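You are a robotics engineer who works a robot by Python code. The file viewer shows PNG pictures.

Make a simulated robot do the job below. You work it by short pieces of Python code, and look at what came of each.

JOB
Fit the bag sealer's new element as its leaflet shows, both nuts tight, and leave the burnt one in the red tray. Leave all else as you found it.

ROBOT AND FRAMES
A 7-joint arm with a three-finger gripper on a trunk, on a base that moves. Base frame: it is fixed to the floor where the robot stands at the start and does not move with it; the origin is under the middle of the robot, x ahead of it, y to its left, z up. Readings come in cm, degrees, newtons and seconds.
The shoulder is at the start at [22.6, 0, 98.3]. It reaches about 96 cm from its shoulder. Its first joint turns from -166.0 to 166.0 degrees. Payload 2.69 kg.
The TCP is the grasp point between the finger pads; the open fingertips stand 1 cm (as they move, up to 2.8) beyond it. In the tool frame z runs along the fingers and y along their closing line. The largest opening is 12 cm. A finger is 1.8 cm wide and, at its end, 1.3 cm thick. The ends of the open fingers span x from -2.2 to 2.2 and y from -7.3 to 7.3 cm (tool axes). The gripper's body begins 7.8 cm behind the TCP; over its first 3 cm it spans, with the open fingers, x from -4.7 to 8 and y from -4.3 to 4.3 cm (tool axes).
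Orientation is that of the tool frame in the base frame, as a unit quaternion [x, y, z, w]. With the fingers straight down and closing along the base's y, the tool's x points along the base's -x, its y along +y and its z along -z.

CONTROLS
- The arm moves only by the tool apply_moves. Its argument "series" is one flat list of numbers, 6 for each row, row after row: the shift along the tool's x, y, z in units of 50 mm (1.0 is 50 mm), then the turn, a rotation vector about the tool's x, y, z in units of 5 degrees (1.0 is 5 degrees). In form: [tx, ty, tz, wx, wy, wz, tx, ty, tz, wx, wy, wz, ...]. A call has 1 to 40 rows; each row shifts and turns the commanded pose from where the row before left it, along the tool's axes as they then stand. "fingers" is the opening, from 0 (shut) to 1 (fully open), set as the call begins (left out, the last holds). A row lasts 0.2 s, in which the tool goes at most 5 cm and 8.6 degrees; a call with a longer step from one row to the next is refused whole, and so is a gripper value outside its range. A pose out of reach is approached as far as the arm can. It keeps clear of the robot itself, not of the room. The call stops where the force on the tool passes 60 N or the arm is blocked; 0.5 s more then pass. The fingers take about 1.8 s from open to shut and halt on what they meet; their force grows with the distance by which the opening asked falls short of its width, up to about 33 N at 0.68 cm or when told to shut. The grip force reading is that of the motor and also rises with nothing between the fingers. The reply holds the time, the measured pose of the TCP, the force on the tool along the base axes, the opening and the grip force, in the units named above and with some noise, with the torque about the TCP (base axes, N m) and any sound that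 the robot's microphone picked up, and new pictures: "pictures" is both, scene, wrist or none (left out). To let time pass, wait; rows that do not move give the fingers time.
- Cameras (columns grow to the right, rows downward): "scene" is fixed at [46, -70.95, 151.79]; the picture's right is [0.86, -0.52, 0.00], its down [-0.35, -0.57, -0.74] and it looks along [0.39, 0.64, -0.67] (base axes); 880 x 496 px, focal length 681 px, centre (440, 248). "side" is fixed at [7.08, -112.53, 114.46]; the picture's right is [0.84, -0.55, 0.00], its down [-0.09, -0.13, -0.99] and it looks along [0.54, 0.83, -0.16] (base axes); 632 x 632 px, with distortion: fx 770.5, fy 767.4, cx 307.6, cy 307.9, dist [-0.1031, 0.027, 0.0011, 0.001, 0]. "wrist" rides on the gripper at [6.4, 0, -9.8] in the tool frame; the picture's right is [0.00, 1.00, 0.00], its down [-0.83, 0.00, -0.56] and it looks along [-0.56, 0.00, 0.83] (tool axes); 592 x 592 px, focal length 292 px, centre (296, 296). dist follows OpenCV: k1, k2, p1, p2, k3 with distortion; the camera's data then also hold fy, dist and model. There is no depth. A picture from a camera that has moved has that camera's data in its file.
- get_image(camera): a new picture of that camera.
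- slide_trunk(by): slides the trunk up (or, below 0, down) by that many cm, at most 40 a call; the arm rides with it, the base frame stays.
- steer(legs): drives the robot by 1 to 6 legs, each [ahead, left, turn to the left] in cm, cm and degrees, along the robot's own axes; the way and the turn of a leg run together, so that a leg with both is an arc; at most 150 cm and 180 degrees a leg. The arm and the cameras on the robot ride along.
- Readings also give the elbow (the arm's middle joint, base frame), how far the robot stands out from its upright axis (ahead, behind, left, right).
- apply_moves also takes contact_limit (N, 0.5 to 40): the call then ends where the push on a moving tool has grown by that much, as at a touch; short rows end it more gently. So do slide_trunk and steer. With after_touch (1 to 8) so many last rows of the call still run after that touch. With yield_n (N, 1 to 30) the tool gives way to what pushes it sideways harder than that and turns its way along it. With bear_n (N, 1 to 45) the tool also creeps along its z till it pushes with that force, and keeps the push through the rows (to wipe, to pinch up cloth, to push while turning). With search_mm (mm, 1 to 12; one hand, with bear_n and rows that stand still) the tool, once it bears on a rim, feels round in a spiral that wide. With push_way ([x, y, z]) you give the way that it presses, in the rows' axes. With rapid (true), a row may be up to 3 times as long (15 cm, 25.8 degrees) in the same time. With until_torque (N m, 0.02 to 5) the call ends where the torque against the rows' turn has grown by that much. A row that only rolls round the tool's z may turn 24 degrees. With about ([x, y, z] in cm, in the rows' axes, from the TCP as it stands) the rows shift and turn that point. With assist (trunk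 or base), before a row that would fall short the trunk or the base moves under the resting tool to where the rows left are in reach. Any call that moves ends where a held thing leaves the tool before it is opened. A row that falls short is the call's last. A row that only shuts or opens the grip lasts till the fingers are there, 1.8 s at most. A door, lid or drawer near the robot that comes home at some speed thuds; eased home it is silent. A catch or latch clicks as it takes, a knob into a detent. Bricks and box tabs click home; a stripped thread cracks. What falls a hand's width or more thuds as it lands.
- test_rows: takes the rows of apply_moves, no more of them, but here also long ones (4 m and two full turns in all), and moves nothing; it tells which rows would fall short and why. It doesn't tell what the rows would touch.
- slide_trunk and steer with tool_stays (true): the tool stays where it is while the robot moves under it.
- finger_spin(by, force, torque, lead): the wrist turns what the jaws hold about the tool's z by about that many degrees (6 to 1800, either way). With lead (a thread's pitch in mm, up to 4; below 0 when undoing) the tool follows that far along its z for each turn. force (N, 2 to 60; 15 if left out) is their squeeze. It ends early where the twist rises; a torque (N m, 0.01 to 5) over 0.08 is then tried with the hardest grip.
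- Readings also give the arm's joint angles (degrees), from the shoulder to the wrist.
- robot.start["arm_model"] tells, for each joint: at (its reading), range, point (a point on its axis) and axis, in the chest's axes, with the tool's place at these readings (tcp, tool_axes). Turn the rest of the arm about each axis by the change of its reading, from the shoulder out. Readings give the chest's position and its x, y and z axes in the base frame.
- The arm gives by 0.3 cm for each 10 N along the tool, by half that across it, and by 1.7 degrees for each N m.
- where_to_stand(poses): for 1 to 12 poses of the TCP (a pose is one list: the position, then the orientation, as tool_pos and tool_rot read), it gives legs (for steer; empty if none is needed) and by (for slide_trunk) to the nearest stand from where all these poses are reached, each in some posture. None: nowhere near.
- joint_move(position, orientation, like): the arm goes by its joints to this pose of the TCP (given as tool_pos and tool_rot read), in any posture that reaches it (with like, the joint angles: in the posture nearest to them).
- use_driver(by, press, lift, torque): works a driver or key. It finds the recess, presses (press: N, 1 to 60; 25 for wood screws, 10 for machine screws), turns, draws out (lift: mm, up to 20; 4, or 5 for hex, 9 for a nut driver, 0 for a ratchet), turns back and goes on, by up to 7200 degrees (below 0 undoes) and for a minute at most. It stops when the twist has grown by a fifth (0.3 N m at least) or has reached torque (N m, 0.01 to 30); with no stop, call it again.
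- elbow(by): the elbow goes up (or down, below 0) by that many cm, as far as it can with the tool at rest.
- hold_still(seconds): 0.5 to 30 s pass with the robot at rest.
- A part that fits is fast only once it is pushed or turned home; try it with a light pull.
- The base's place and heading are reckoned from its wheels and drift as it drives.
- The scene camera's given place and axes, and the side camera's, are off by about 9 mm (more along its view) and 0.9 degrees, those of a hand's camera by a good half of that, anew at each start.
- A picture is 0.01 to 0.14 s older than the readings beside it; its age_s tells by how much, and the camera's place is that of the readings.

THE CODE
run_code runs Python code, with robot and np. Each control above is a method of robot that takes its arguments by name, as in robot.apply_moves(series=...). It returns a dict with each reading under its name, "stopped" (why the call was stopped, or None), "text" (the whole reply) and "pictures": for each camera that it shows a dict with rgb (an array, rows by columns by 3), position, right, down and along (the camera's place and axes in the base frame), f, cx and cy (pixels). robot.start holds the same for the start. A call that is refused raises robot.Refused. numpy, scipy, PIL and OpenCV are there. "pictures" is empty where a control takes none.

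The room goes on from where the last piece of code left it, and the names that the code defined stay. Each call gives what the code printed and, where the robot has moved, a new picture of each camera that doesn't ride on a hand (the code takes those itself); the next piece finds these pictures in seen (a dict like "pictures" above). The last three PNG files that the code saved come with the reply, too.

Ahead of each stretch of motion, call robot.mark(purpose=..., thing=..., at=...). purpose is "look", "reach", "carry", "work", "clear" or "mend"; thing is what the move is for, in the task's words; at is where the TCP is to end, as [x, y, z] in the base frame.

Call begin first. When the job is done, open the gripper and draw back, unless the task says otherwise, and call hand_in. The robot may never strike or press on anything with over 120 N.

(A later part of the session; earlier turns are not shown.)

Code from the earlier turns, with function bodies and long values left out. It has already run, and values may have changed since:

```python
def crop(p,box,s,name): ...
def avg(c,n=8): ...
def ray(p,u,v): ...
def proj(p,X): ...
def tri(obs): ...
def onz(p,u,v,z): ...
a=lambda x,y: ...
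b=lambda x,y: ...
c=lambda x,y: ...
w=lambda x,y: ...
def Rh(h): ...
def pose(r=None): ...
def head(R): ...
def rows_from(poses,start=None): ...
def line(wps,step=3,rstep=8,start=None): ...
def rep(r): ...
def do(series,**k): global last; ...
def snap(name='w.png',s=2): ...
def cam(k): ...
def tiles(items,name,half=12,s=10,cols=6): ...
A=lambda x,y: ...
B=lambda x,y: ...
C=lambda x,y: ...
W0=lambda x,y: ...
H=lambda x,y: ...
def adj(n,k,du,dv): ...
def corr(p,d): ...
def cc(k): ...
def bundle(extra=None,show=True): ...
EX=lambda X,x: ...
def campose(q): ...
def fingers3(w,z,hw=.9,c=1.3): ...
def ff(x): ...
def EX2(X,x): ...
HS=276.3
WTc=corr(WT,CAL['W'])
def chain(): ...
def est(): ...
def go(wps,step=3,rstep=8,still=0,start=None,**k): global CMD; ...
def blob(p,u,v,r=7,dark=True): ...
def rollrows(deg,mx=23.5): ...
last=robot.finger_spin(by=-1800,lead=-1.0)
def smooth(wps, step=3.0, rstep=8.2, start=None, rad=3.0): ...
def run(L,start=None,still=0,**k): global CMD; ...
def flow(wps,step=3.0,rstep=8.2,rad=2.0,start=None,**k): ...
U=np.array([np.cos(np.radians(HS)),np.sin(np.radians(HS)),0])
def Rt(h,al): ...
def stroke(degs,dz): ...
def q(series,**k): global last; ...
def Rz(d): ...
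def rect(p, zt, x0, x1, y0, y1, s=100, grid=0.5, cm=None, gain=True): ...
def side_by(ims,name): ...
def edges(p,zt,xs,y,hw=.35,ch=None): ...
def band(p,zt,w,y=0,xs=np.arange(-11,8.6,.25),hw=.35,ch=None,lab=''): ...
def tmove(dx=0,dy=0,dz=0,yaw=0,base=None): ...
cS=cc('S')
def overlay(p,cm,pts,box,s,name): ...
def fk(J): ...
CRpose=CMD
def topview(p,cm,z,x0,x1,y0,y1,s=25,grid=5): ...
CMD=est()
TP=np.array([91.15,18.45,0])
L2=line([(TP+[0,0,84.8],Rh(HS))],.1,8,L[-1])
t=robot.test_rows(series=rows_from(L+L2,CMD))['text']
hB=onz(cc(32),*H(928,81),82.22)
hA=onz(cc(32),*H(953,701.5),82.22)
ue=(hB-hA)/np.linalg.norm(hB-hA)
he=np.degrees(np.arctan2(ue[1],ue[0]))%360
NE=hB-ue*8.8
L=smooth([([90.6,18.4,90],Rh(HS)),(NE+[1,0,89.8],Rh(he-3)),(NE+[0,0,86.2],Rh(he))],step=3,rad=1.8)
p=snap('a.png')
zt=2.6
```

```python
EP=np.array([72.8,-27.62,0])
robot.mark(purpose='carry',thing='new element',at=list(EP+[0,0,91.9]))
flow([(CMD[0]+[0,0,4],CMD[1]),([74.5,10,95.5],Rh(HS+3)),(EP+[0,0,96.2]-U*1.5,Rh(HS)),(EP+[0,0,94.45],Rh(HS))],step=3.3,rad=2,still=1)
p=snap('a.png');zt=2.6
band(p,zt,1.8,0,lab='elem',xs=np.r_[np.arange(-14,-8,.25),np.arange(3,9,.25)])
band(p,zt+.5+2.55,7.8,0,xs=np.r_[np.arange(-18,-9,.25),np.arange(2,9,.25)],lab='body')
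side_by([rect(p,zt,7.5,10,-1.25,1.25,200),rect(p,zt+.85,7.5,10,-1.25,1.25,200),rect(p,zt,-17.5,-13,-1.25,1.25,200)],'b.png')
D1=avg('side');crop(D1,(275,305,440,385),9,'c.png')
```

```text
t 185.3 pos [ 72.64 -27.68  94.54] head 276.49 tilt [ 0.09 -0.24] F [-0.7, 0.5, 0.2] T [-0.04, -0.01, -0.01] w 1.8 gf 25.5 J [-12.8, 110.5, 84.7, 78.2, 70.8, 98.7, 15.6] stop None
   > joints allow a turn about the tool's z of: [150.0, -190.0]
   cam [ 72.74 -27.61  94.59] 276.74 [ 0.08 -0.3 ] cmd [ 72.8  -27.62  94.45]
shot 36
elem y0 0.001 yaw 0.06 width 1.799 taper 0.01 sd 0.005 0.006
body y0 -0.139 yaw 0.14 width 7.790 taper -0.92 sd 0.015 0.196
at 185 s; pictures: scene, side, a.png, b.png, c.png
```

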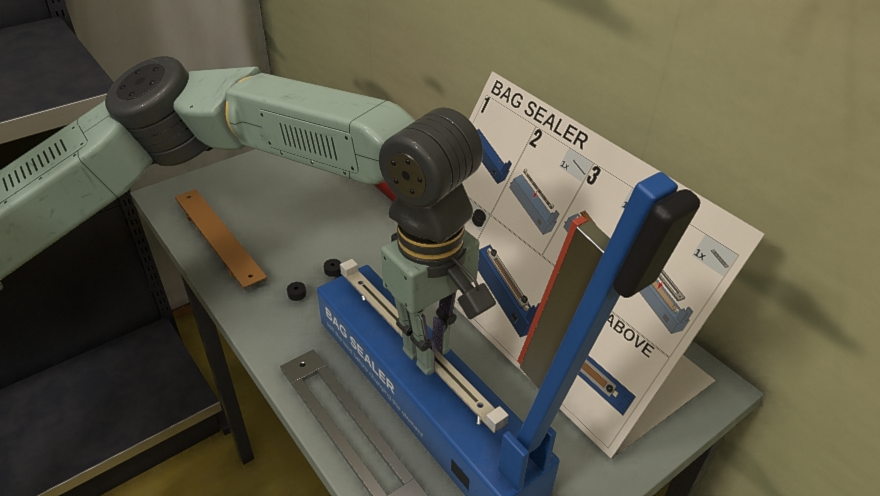

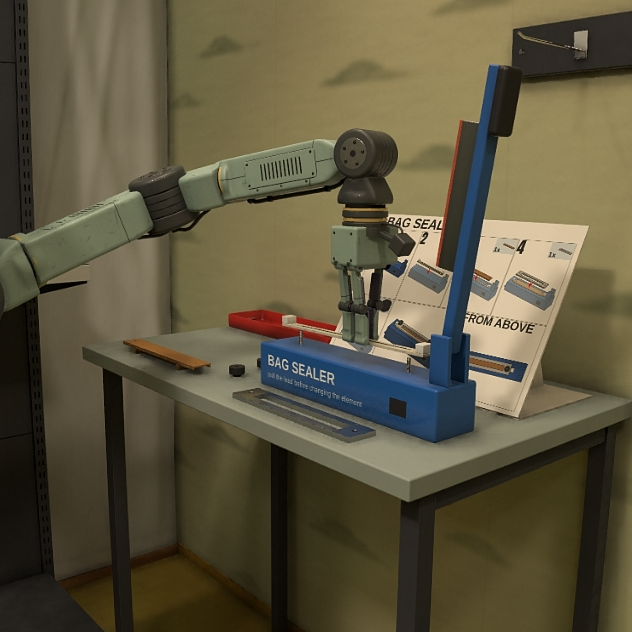

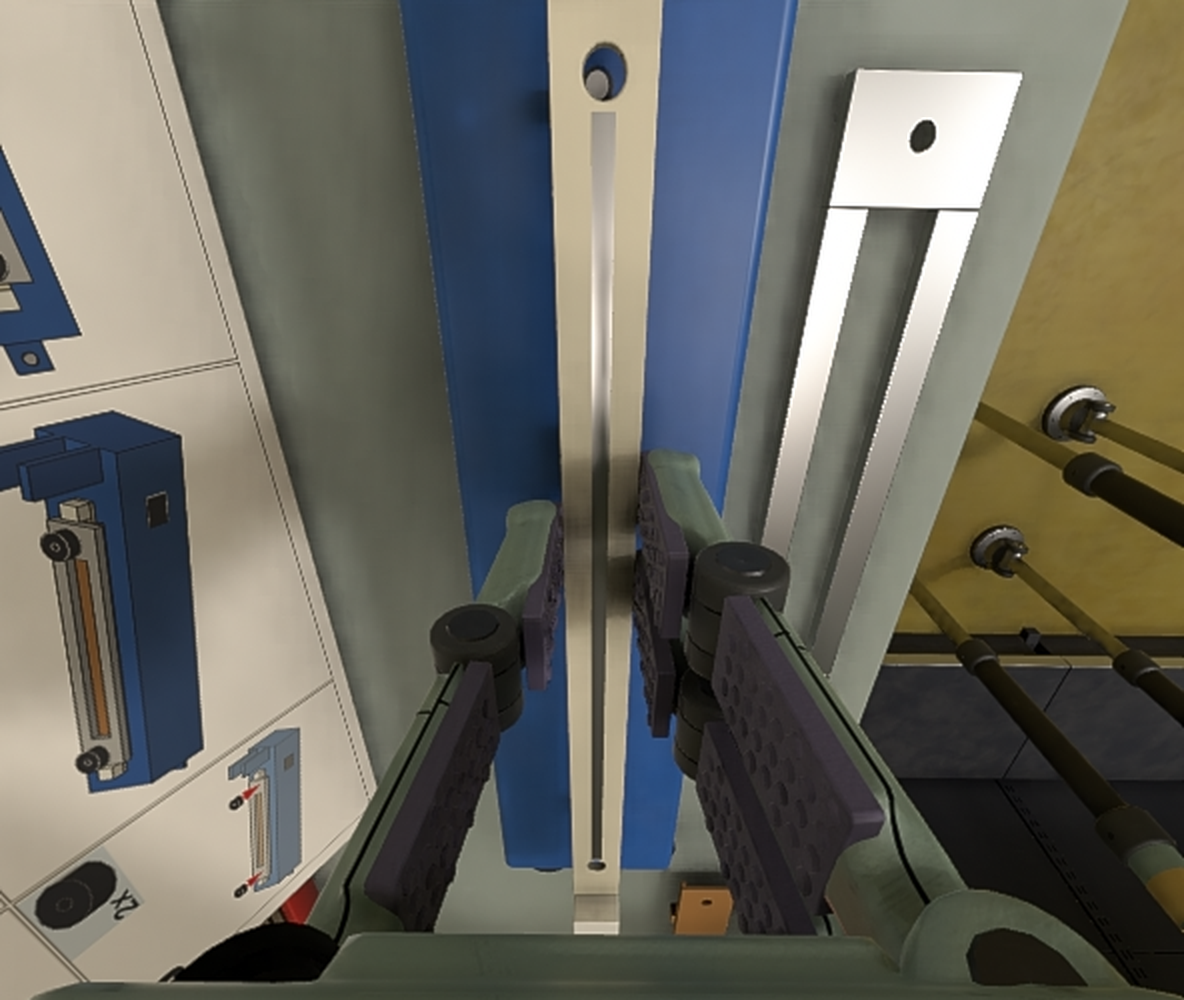

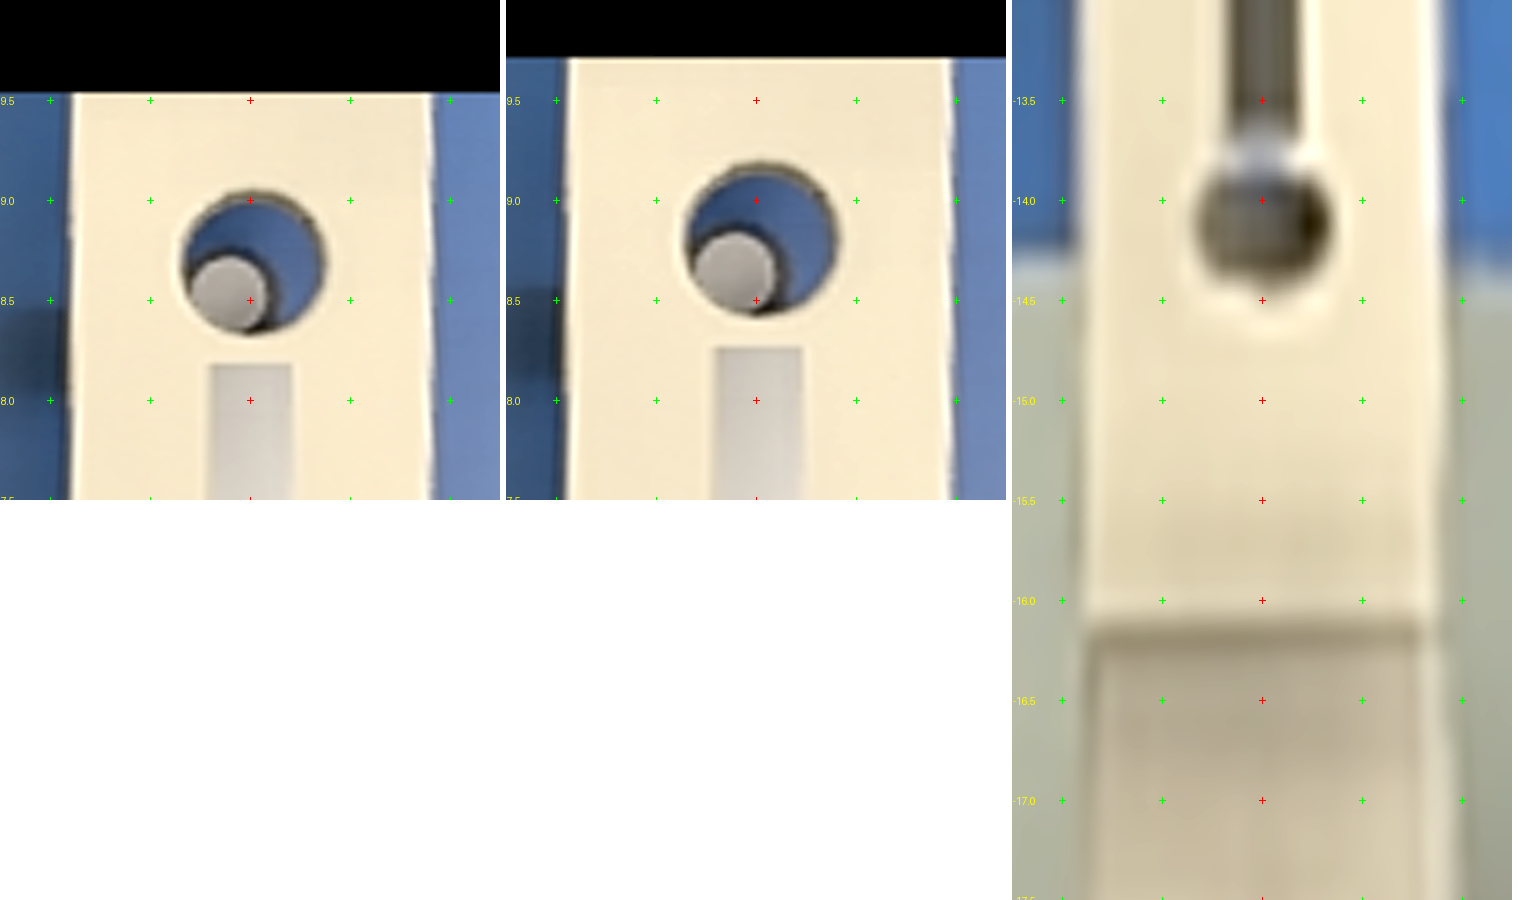

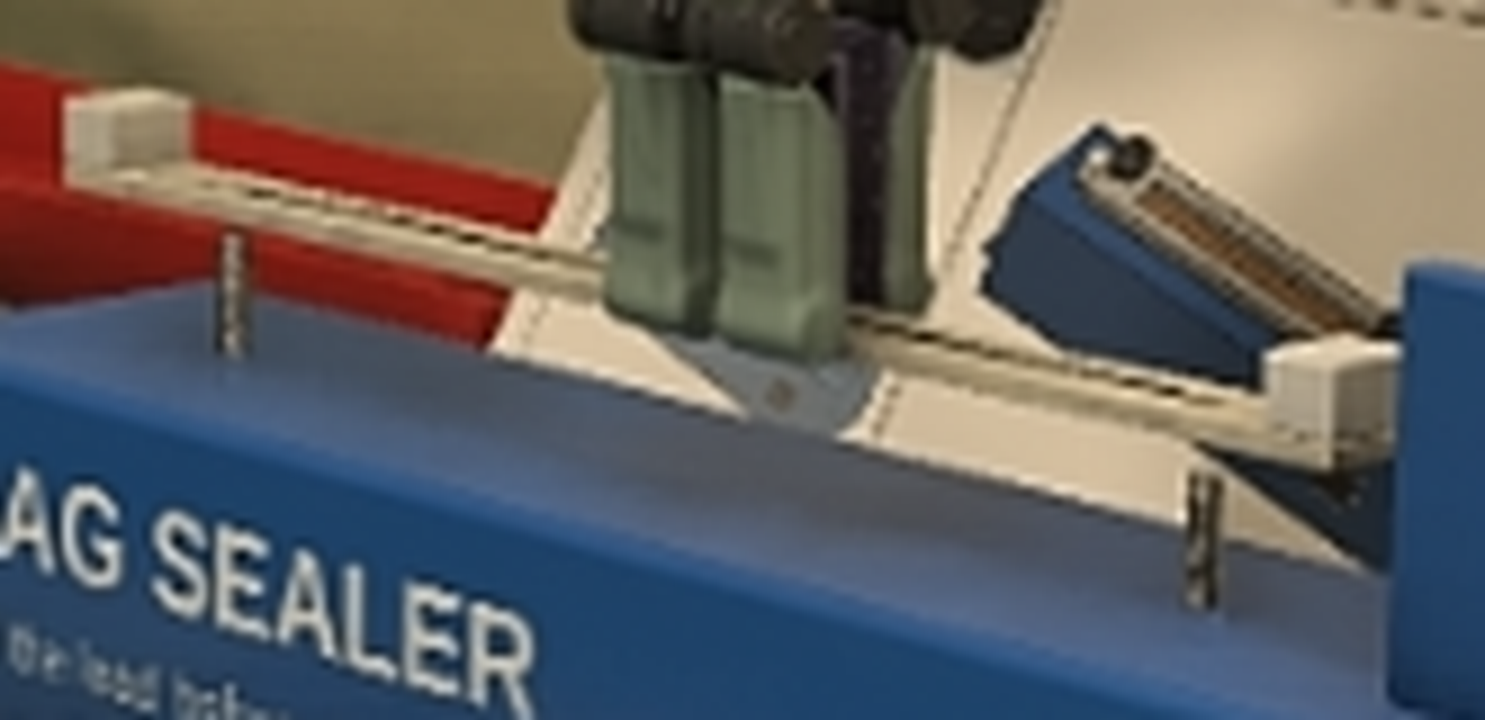

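```python
def body(p,zt,lab=''):
    # sealer's long edges: blue against the grey table only
    im=p['rgb'].astype(float);bl=im[...,2]-im[...,0];out={-1:[],1:[]}
    for v in list(range(3,225,2))+list(range(398,458,1)):
        X=onz(WTc,296,v+.5,zt)
        if X[0]<-18.3: continue
        for sg in (-1,1):
            u0=int(proj(WTc,[X[0],sg*3.9-.5,zt])[0][0]);u1=int(proj(WTc,[X[0],sg*3.9+.5,zt])[0][0])+2
            row=im[v,u0:u1,0];b2=bl[v,u0:u1]
            if (b2[-1] if sg<0 else b2[0])<25 or (b2[0] if sg<0 else b2[-1])>10: continue
            g=np.diff(b2)*-sg;i=int(np.argmax(g));j=np.arange(max(i-2,0),min(i+3,len(g)));gw=np.clip(g[j],0,None)
            out[sg].append(onz(WTc,u0+1+(gw*j).sum()/gw.sum(),v+.5,zt)[:2])
    cs=[]
    for sg in (-1,1):
        o=np.array(out[sg]);k=np.ones(len(o),bool)
        for _ in range(5):
            c_=np.polyfit(o[k,0],o[k,1],1);r_=o[:,1]-np.polyval(c_,o[:,0]);k=np.abs(r_)<max(2.2*r_[k].std(),.02)
        cs.append((*c_,r_[k].std(),(o[k,0]<-5).sum()))
    a_,b_=(cs[0][0]+cs[1][0])/2,(cs[0][1]+cs[1][1])/2
    print(lab,'yR %.3f yL %.3f yaw %.2f width %.2f taper %.2f'%(b_+8.8*a_,b_-14.1*a_,np.degrees(a_),cs[1][1]-cs[0][1],np.degrees(cs[1][0]-cs[0][0])),'sd %.3f %.3f n %d %d'%(cs[0][2],cs[1][2],cs[0][3],cs[1][3]))
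    return b_,np.degrees(a_)
for k,z_,note in [(17,94.32,'studs -.25 -.22'),(18,92.1,'.10 .05'),(22,93.3,'.04 .03'),(23,91.87,'.06 .04'),(29,93.55,'.09 .02'),(30,91.9,'.04 -.13'),(36,94.55,'-.105 ?')]:
    body(cam(k),z_-88.7,f'{k} {note} |')
```

```text
17 studs -.25 -.22 | yR -0.249 yL -0.229 yaw -0.05 width 7.83 taper 0.16 sd 0.007 0.005 n 30 26
18 .10 .05 | yR 0.092 yL 0.079 yaw 0.03 width 7.78 taper 0.12 sd 0.007 0.003 n 52 54
22 .04 .03 | yR 0.034 yL 0.026 yaw 0.02 width 7.79 taper 0.11 sd 0.006 0.003 n 40 40
23 .06 .04 | yR 0.063 yL 0.045 yaw 0.05 width 7.84 taper 0.12 sd 0.006 0.004 n 53 56
29 .09 .02 | yR 0.086 yL 0.059 yaw 0.07 width 7.87 taper 0.20 sd 0.007 0.003 n 38 38
30 .04 -.13 | yR 0.036 yL -0.109 yaw 0.36 width 7.85 taper 0.18 sd 0.006 0.004 n 56 51
36 -.105 ? | yR -0.095 yL -0.298 yaw 0.51 width 7.81 taper 0.05 sd 0.007 0.005 n 27 28
at 185 s; pictures: none, as the robot has not moved
```

```python
go([tmove(-.04,-.17,.38,.45)],still=1)
p=snap('a.png');h_=est()[0][2];print(h_)
body(p,h_-88.7)
side_by([rect(p,zt,7.5,10,-1.25,1.25,200),rect(p,h_-90.95,7.5,10,-1.25,1.25,200),rect(p,zt,-17.5,-13,-1.25,1.25,200)],'b.png')
D1=avg('side');crop(D1,(275,305,440,385),9,'a.png')
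```

```text
t 186.0 pos [ 72.71 -27.6   94.09] head 276.00 tilt [ 0.09 -0.24] F [0.1, -0.4, -0.8] T [0.0, -0.02, 0.0] w 1.8 gf 26.7 J [-13.0, 110.1, 84.9, 78.5, 71.1, 98.3, 16.1] stop None
   > joints allow a turn about the tool's z of: [150.0, -190.0]
   cam [ 72.81 -27.47  94.17] 276.23 [ 0.13 -0.3 ] cmd [ 72.96 -27.56  94.07]
shot 37
94.12757141143784
 yR -0.047 yL -0.051 yaw 0.01 width 7.81 taper 0.02 sd 0.006 0.004 n 32 32
at 186 s; pictures: scene, side, b.png, a.png
```

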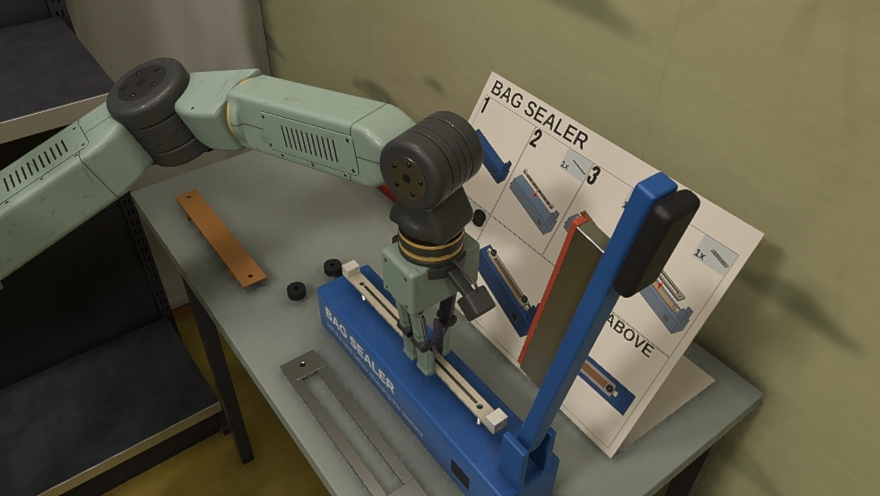

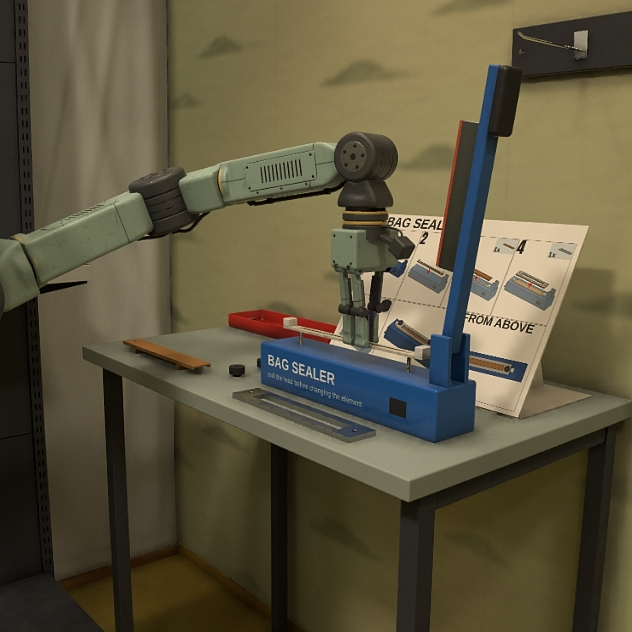

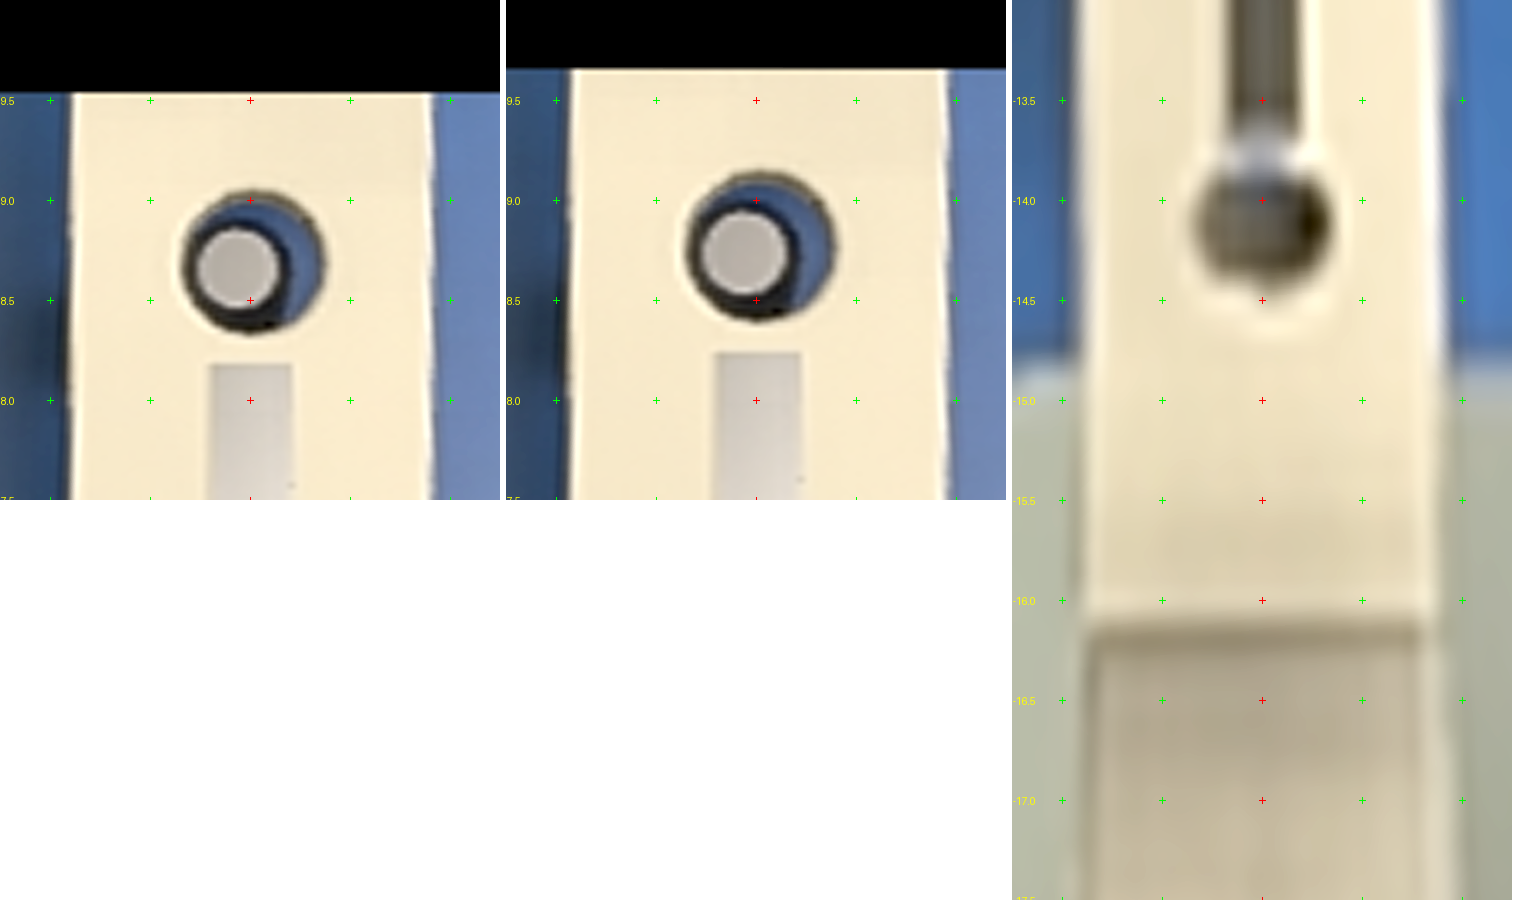

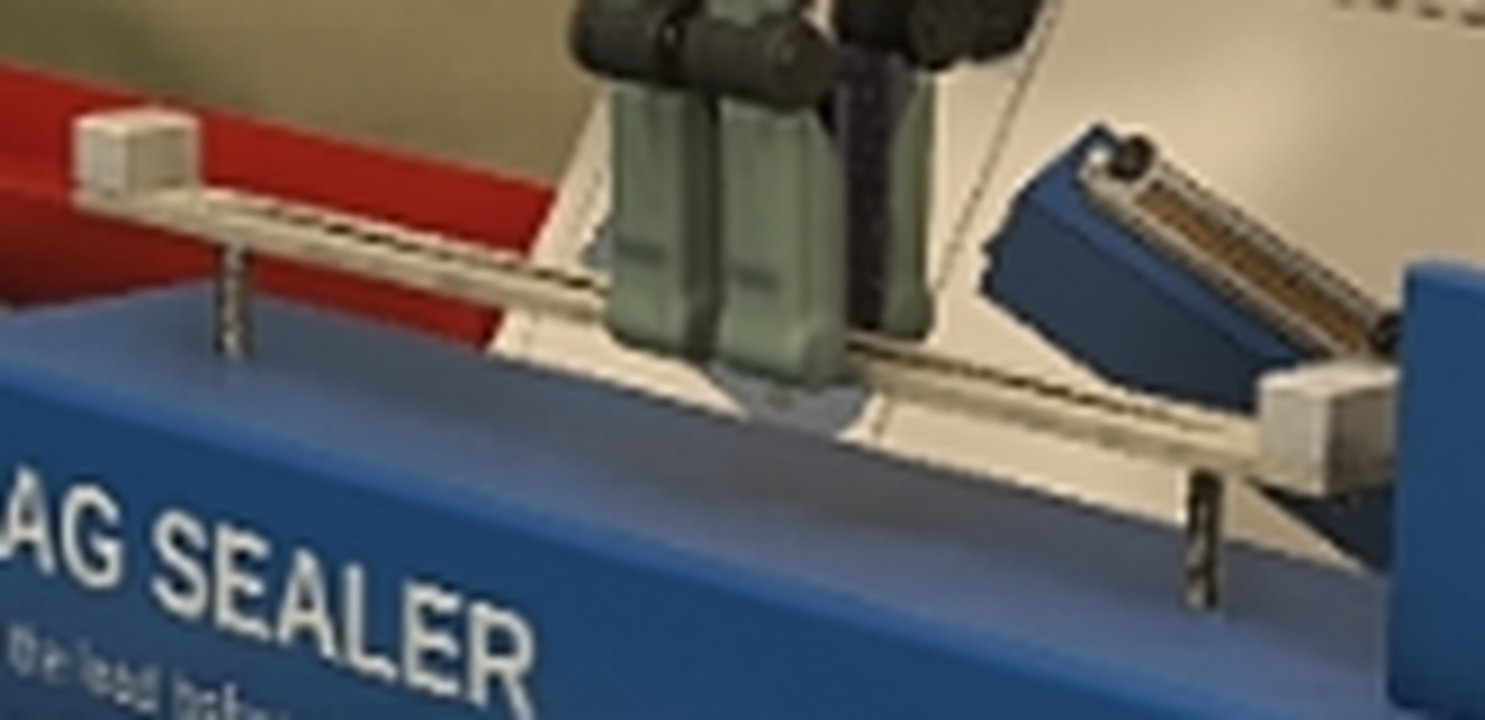

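```python
go([(*tmove(.04,-.06,.12),.2),(*tmove(.04,-.06,1.0),.15)],contact_limit=4)
p=snap('a.png');h_=est()[0][2];print(h_)
body(p,h_-88.7);band(p,zt,1.8,0,lab='elem',xs=np.r_[np.arange(-14,-8,.25),np.arange(3,9,.25)])
side_by([rect(p,zt,7.5,10,-1.25,1.25,200),rect(p,h_-90.95,7.5,10,-1.25,1.25,200),rect(p,zt,-17.5,-13,-1.25,1.25,200)],'b.png')
D1=avg('side');crop(D1,(275,305,440,385),9,'a.png')
```

```text
t 187.9 pos [ 72.82 -27.49  93.07] head 275.91 tilt [ 0.02 -0.32] F [-1.4, 0.6, -0.6] T [0.01, 0.03, 0.03] w 1.8 gf 25.9 J [-13.0, 109.3, 85.5, 79.0, 71.7, 97.5, 16.0] stop None
   > joints allow a turn about the tool's z of: [150.0, -190.0]
   cam [ 72.94 -27.59  93.01] 276.30 [ 0.12 -0.3 ] cmd [ 73.03 -27.6   93.07]
shot 38
93.03770206523535
 yR 0.094 yL 0.092 yaw 0.01 width 7.80 taper 0.02 sd 0.006 0.004 n 42 42
elem y0 0.001 yaw 0.06 width 1.803 taper 0.01 sd 0.005 0.007
at 188 s; pictures: scene, side, b.png, a.png
```

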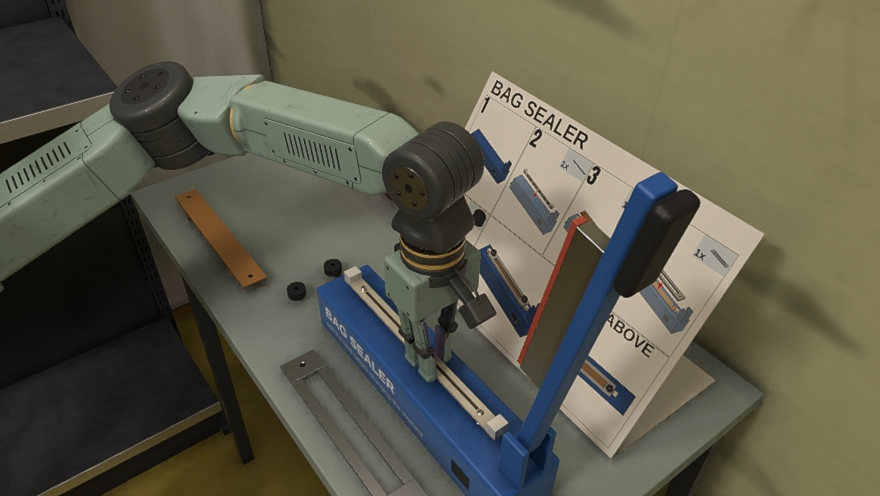

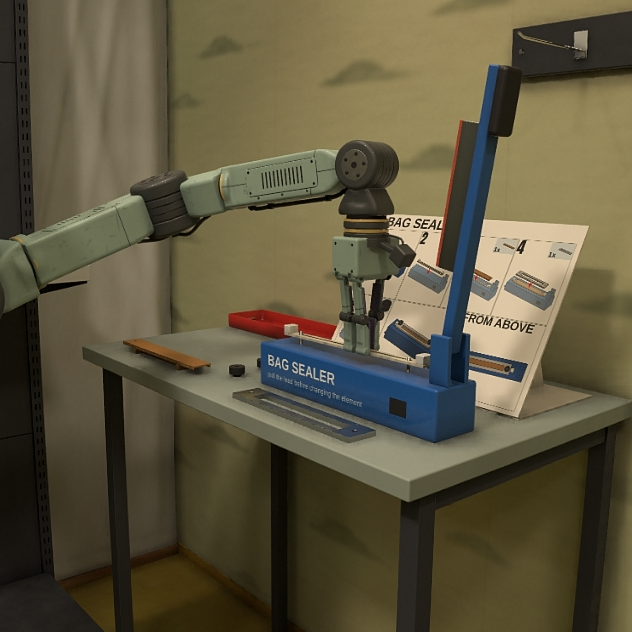

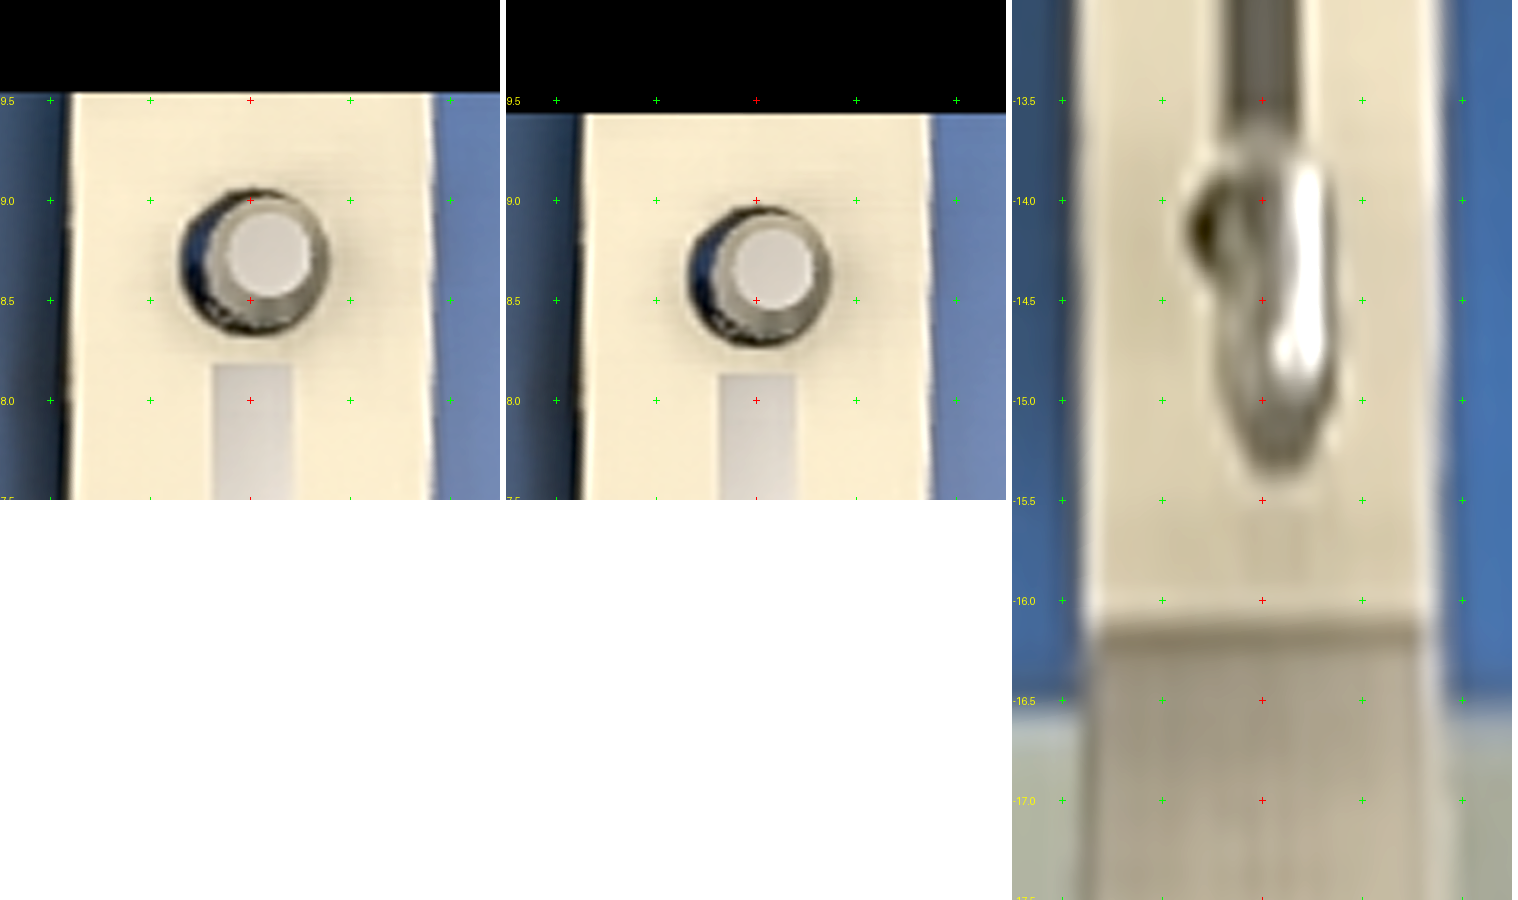

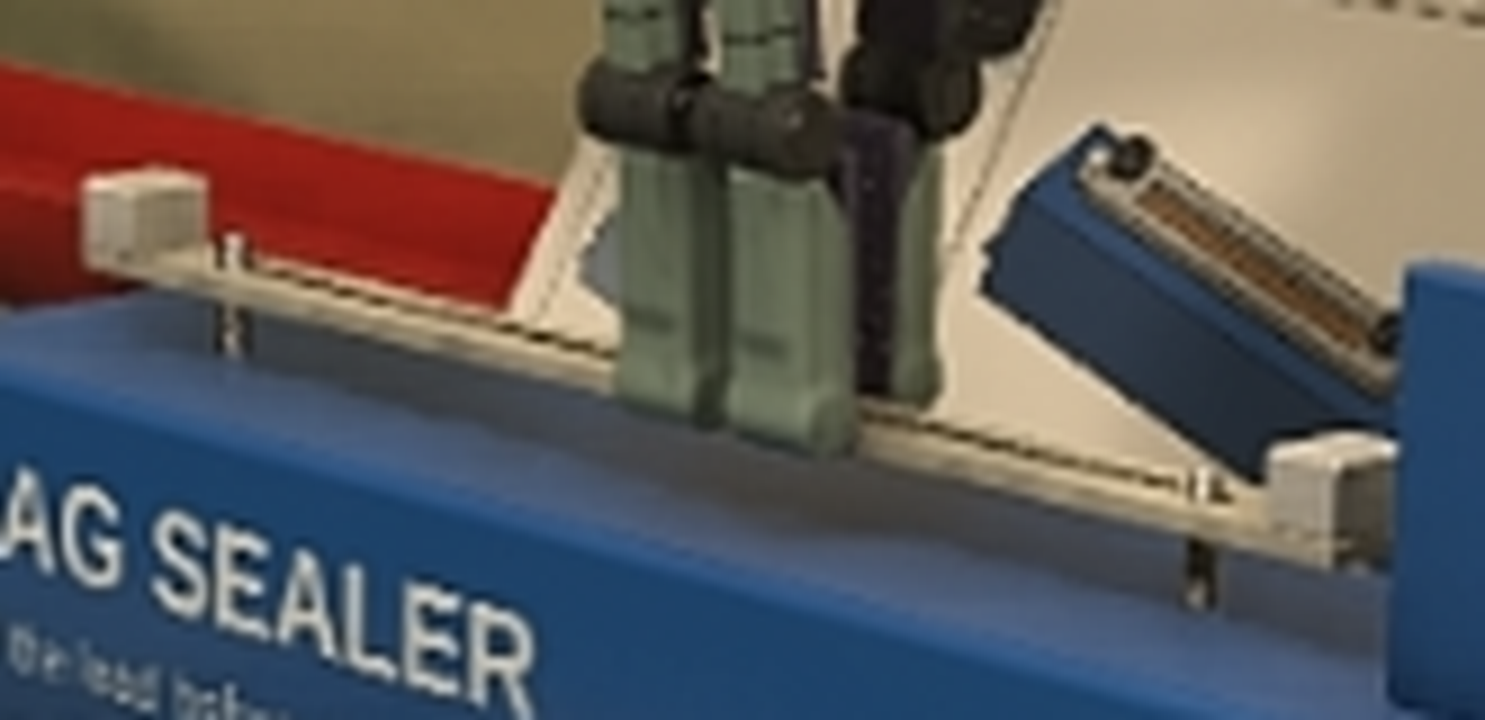

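```python
go([(*tmove(-.02,.1,.75),.25),(*tmove(-.02,.1,1.6),.1)],contact_limit=4)
robot.mark(purpose='clear',thing='new element',at=list(CMD[0]+[0,0,4]))
do([0.]*6,fingers=0.25)
p=snap('c.png');h_=est()[0][2];print(h_)
body(p,h_-88.7);band(p,zt,1.8,0,lab='elem',xs=np.r_[np.arange(-14,-8,.25),np.arange(3,9,.25)])
D1=avg('side');crop(D1,(275,305,440,385),9,'a.png')
```

```text
t 190.9 pos [ 72.88 -27.38  92.01] head 276.00 tilt [0.16 0.01] F [0.1, -0.9, 0.0] T [0.22, 0.06, 0.02] w 1.8 gf 25.7 J [-13.2, 108.6, 86.3, 80.0, 72.3, 96.7, 15.6] stop stopped in row 13: the force on the tool changed by as much as was asked; the commanded pose now lies on the row's line, as far along as the tool got
   > joints allow a turn about the tool's z of: [150.0, -190.0]
   > stopped in row 13: the force on the tool changed by as much as was asked; the commanded pose now lies on the row's line, as far along as the tool got
   cam [ 72.8  -27.49  91.78] 276.27 [0.04 0.07] cmd [ 72.84 -27.43  91.89]
t 191.8 pos [ 72.88 -27.37  92.01] head 276.00 tilt [0.16 0.01] F [-0.3, 0.7, -0.2] T [0.01, -0.01, -0.01] w 3.03 gf 0.1 J [-13.2, 108.6, 86.3, 80.0, 72.3, 96.7, 15.6] stop None
   > mean force: [0.2, -0.33, 0.38]
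   > joints allow a turn about the tool's z of: [150.0, -190.0]
shot 39
91.89414550063972
 yR 0.068 yL 0.052 yaw 0.04 width 7.84 taper 0.24 sd 0.006 0.004 n 53 56
elem y0 0.008 yaw 0.08 width 1.794 taper -0.00 sd 0.008 0.007
at 192 s; pictures: scene, side, c.png, a.png
```

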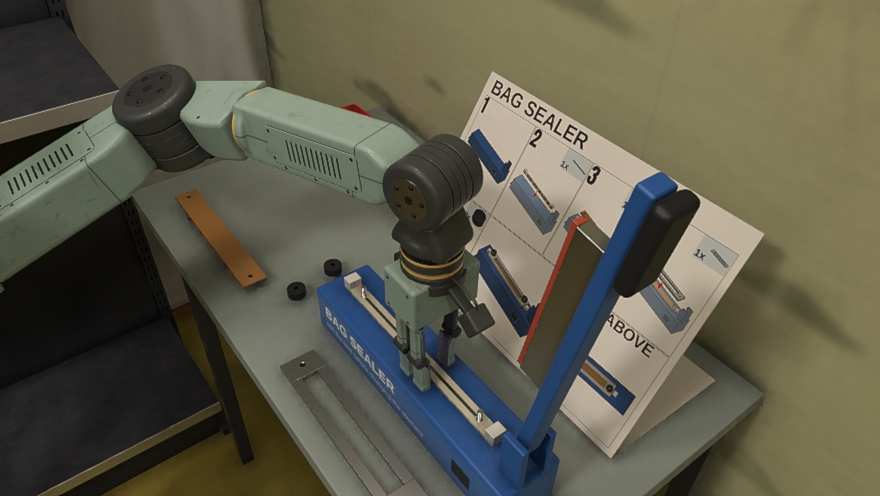

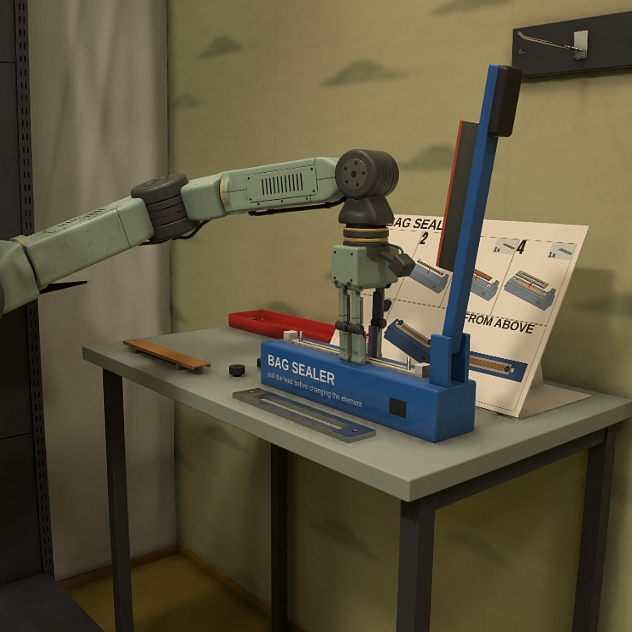

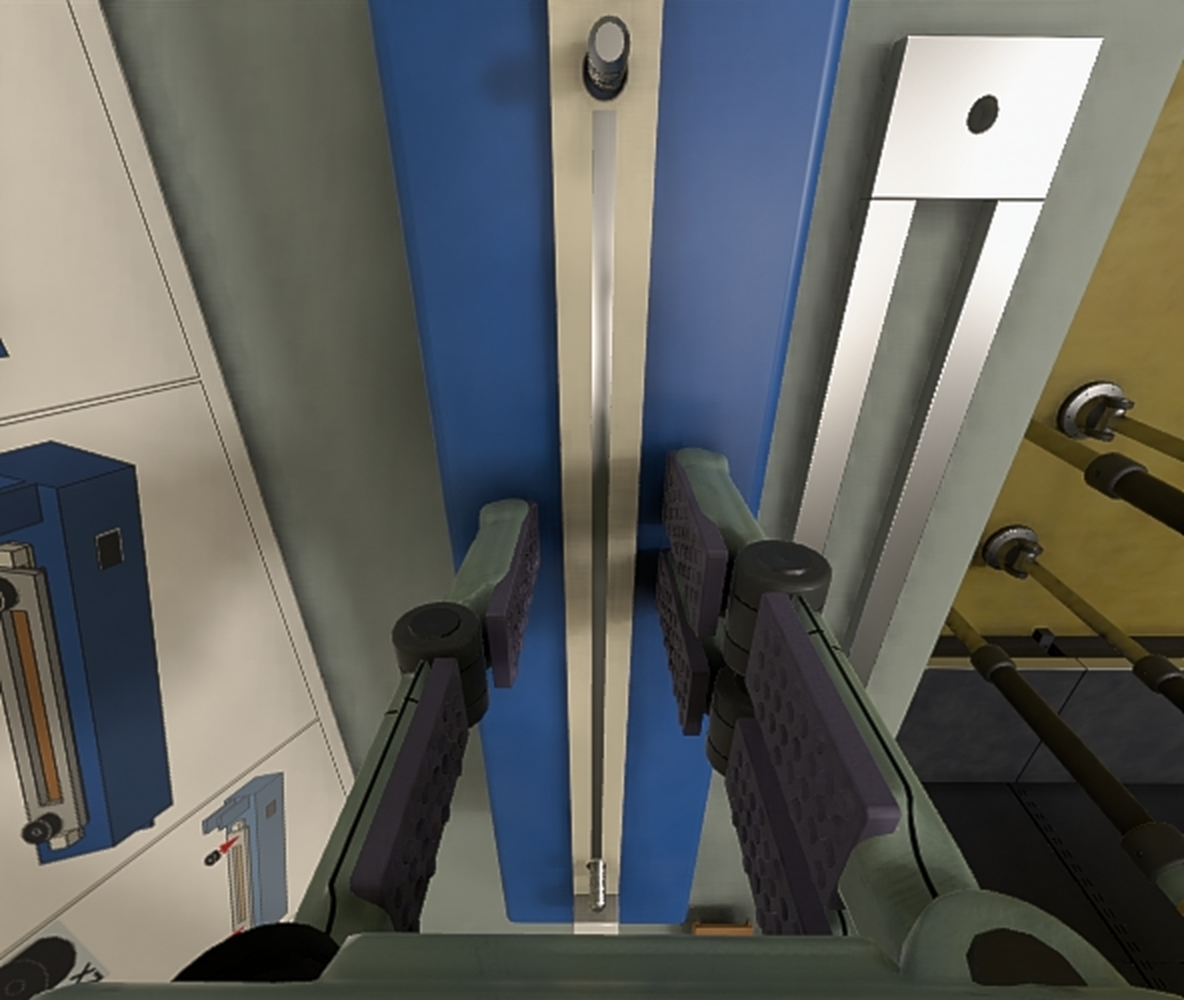

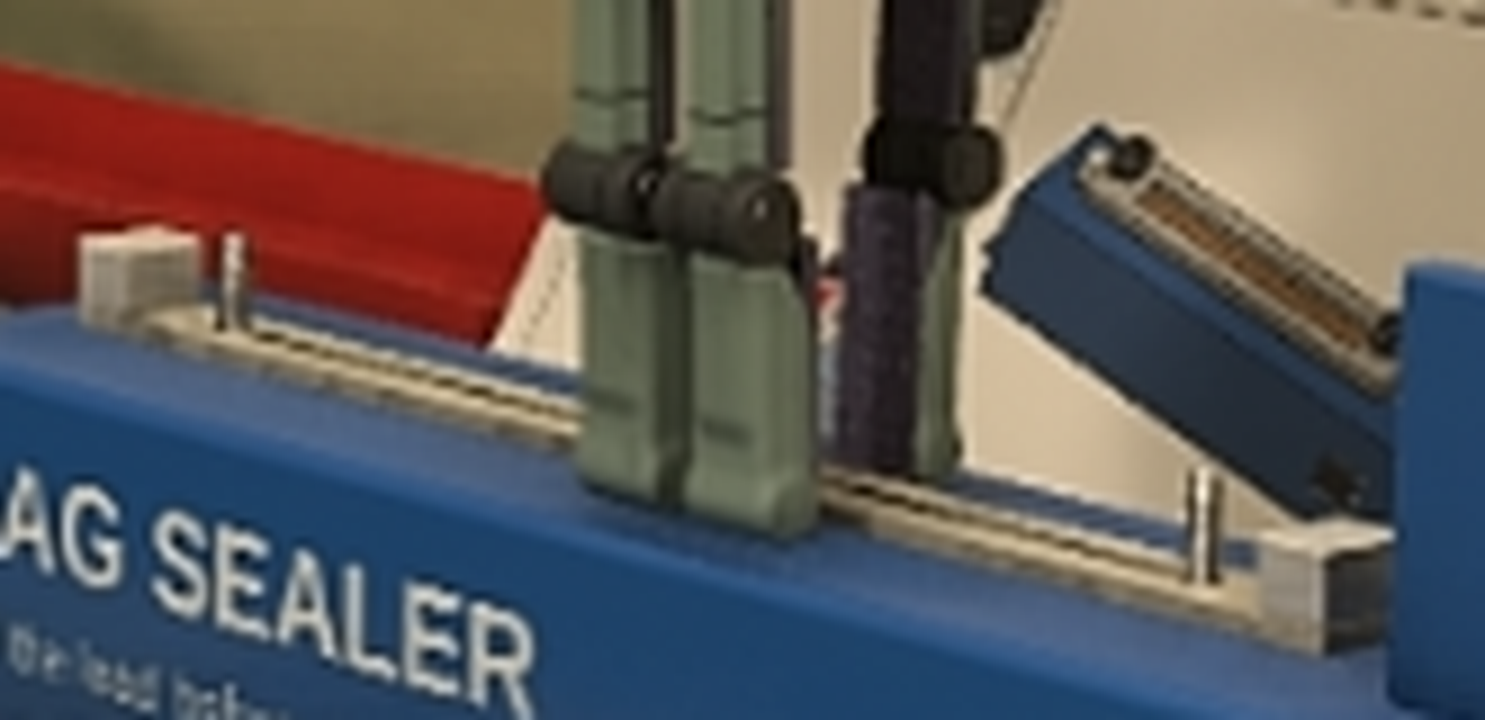

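```python
robot.mark(purpose='reach',thing='cover strip',at=list(CRpose[0]))
CP=np.array([60.35,12.45,0])
flow([(CMD[0]+[0,0,4.6],Rh(HS)),(CP+[1.5,-5,95.5],Rh(HS)),(CP+[0,0,91],Rh(HS)),(CP+[0,0,87.0],Rh(HS))],step=3.8,rad=2,fingers=0.4)
p=snap('a.png');h_=est()[0][2];zt=2.4+h_-85.76;print(h_,last['elbow'])
y0,yw,wd=band(p,zt,3.6,0,lab='cover',hw=.5,ch=[1,0,-1])
side_by([rect(p,zt,7.5,10,-1.25,1.25,200),rect(p,zt,-17.5,-13,-1.25,1.25,200)],'b.png')
```

```text
t 195.2 pos [60.53 12.29 86.84] head 275.84 tilt [-0.07 -0.25] F [0.5, 0.2, -0.1] T [-0.03, 0.01, 0.01] w 4.83 gf 0.1 J [-80.7, 102.4, 77.6, 121.0, 72.8, 93.8, 41.8] stop None
   > joints allow a turn about the tool's z of: [130.0, -90.0]
   cam [60.52 12.31 86.95] 276.19 [ 0.02 -0.18] cmd [60.35 12.45 87.  ]
shot 40
86.89490923818045 [31.73, 33.91, 106.98]
cover y0 0.053 yaw -0.01 width 3.606 taper -0.03 sd 0.011 0.009
at 195 s; pictures: scene, side, a.png, b.png
```

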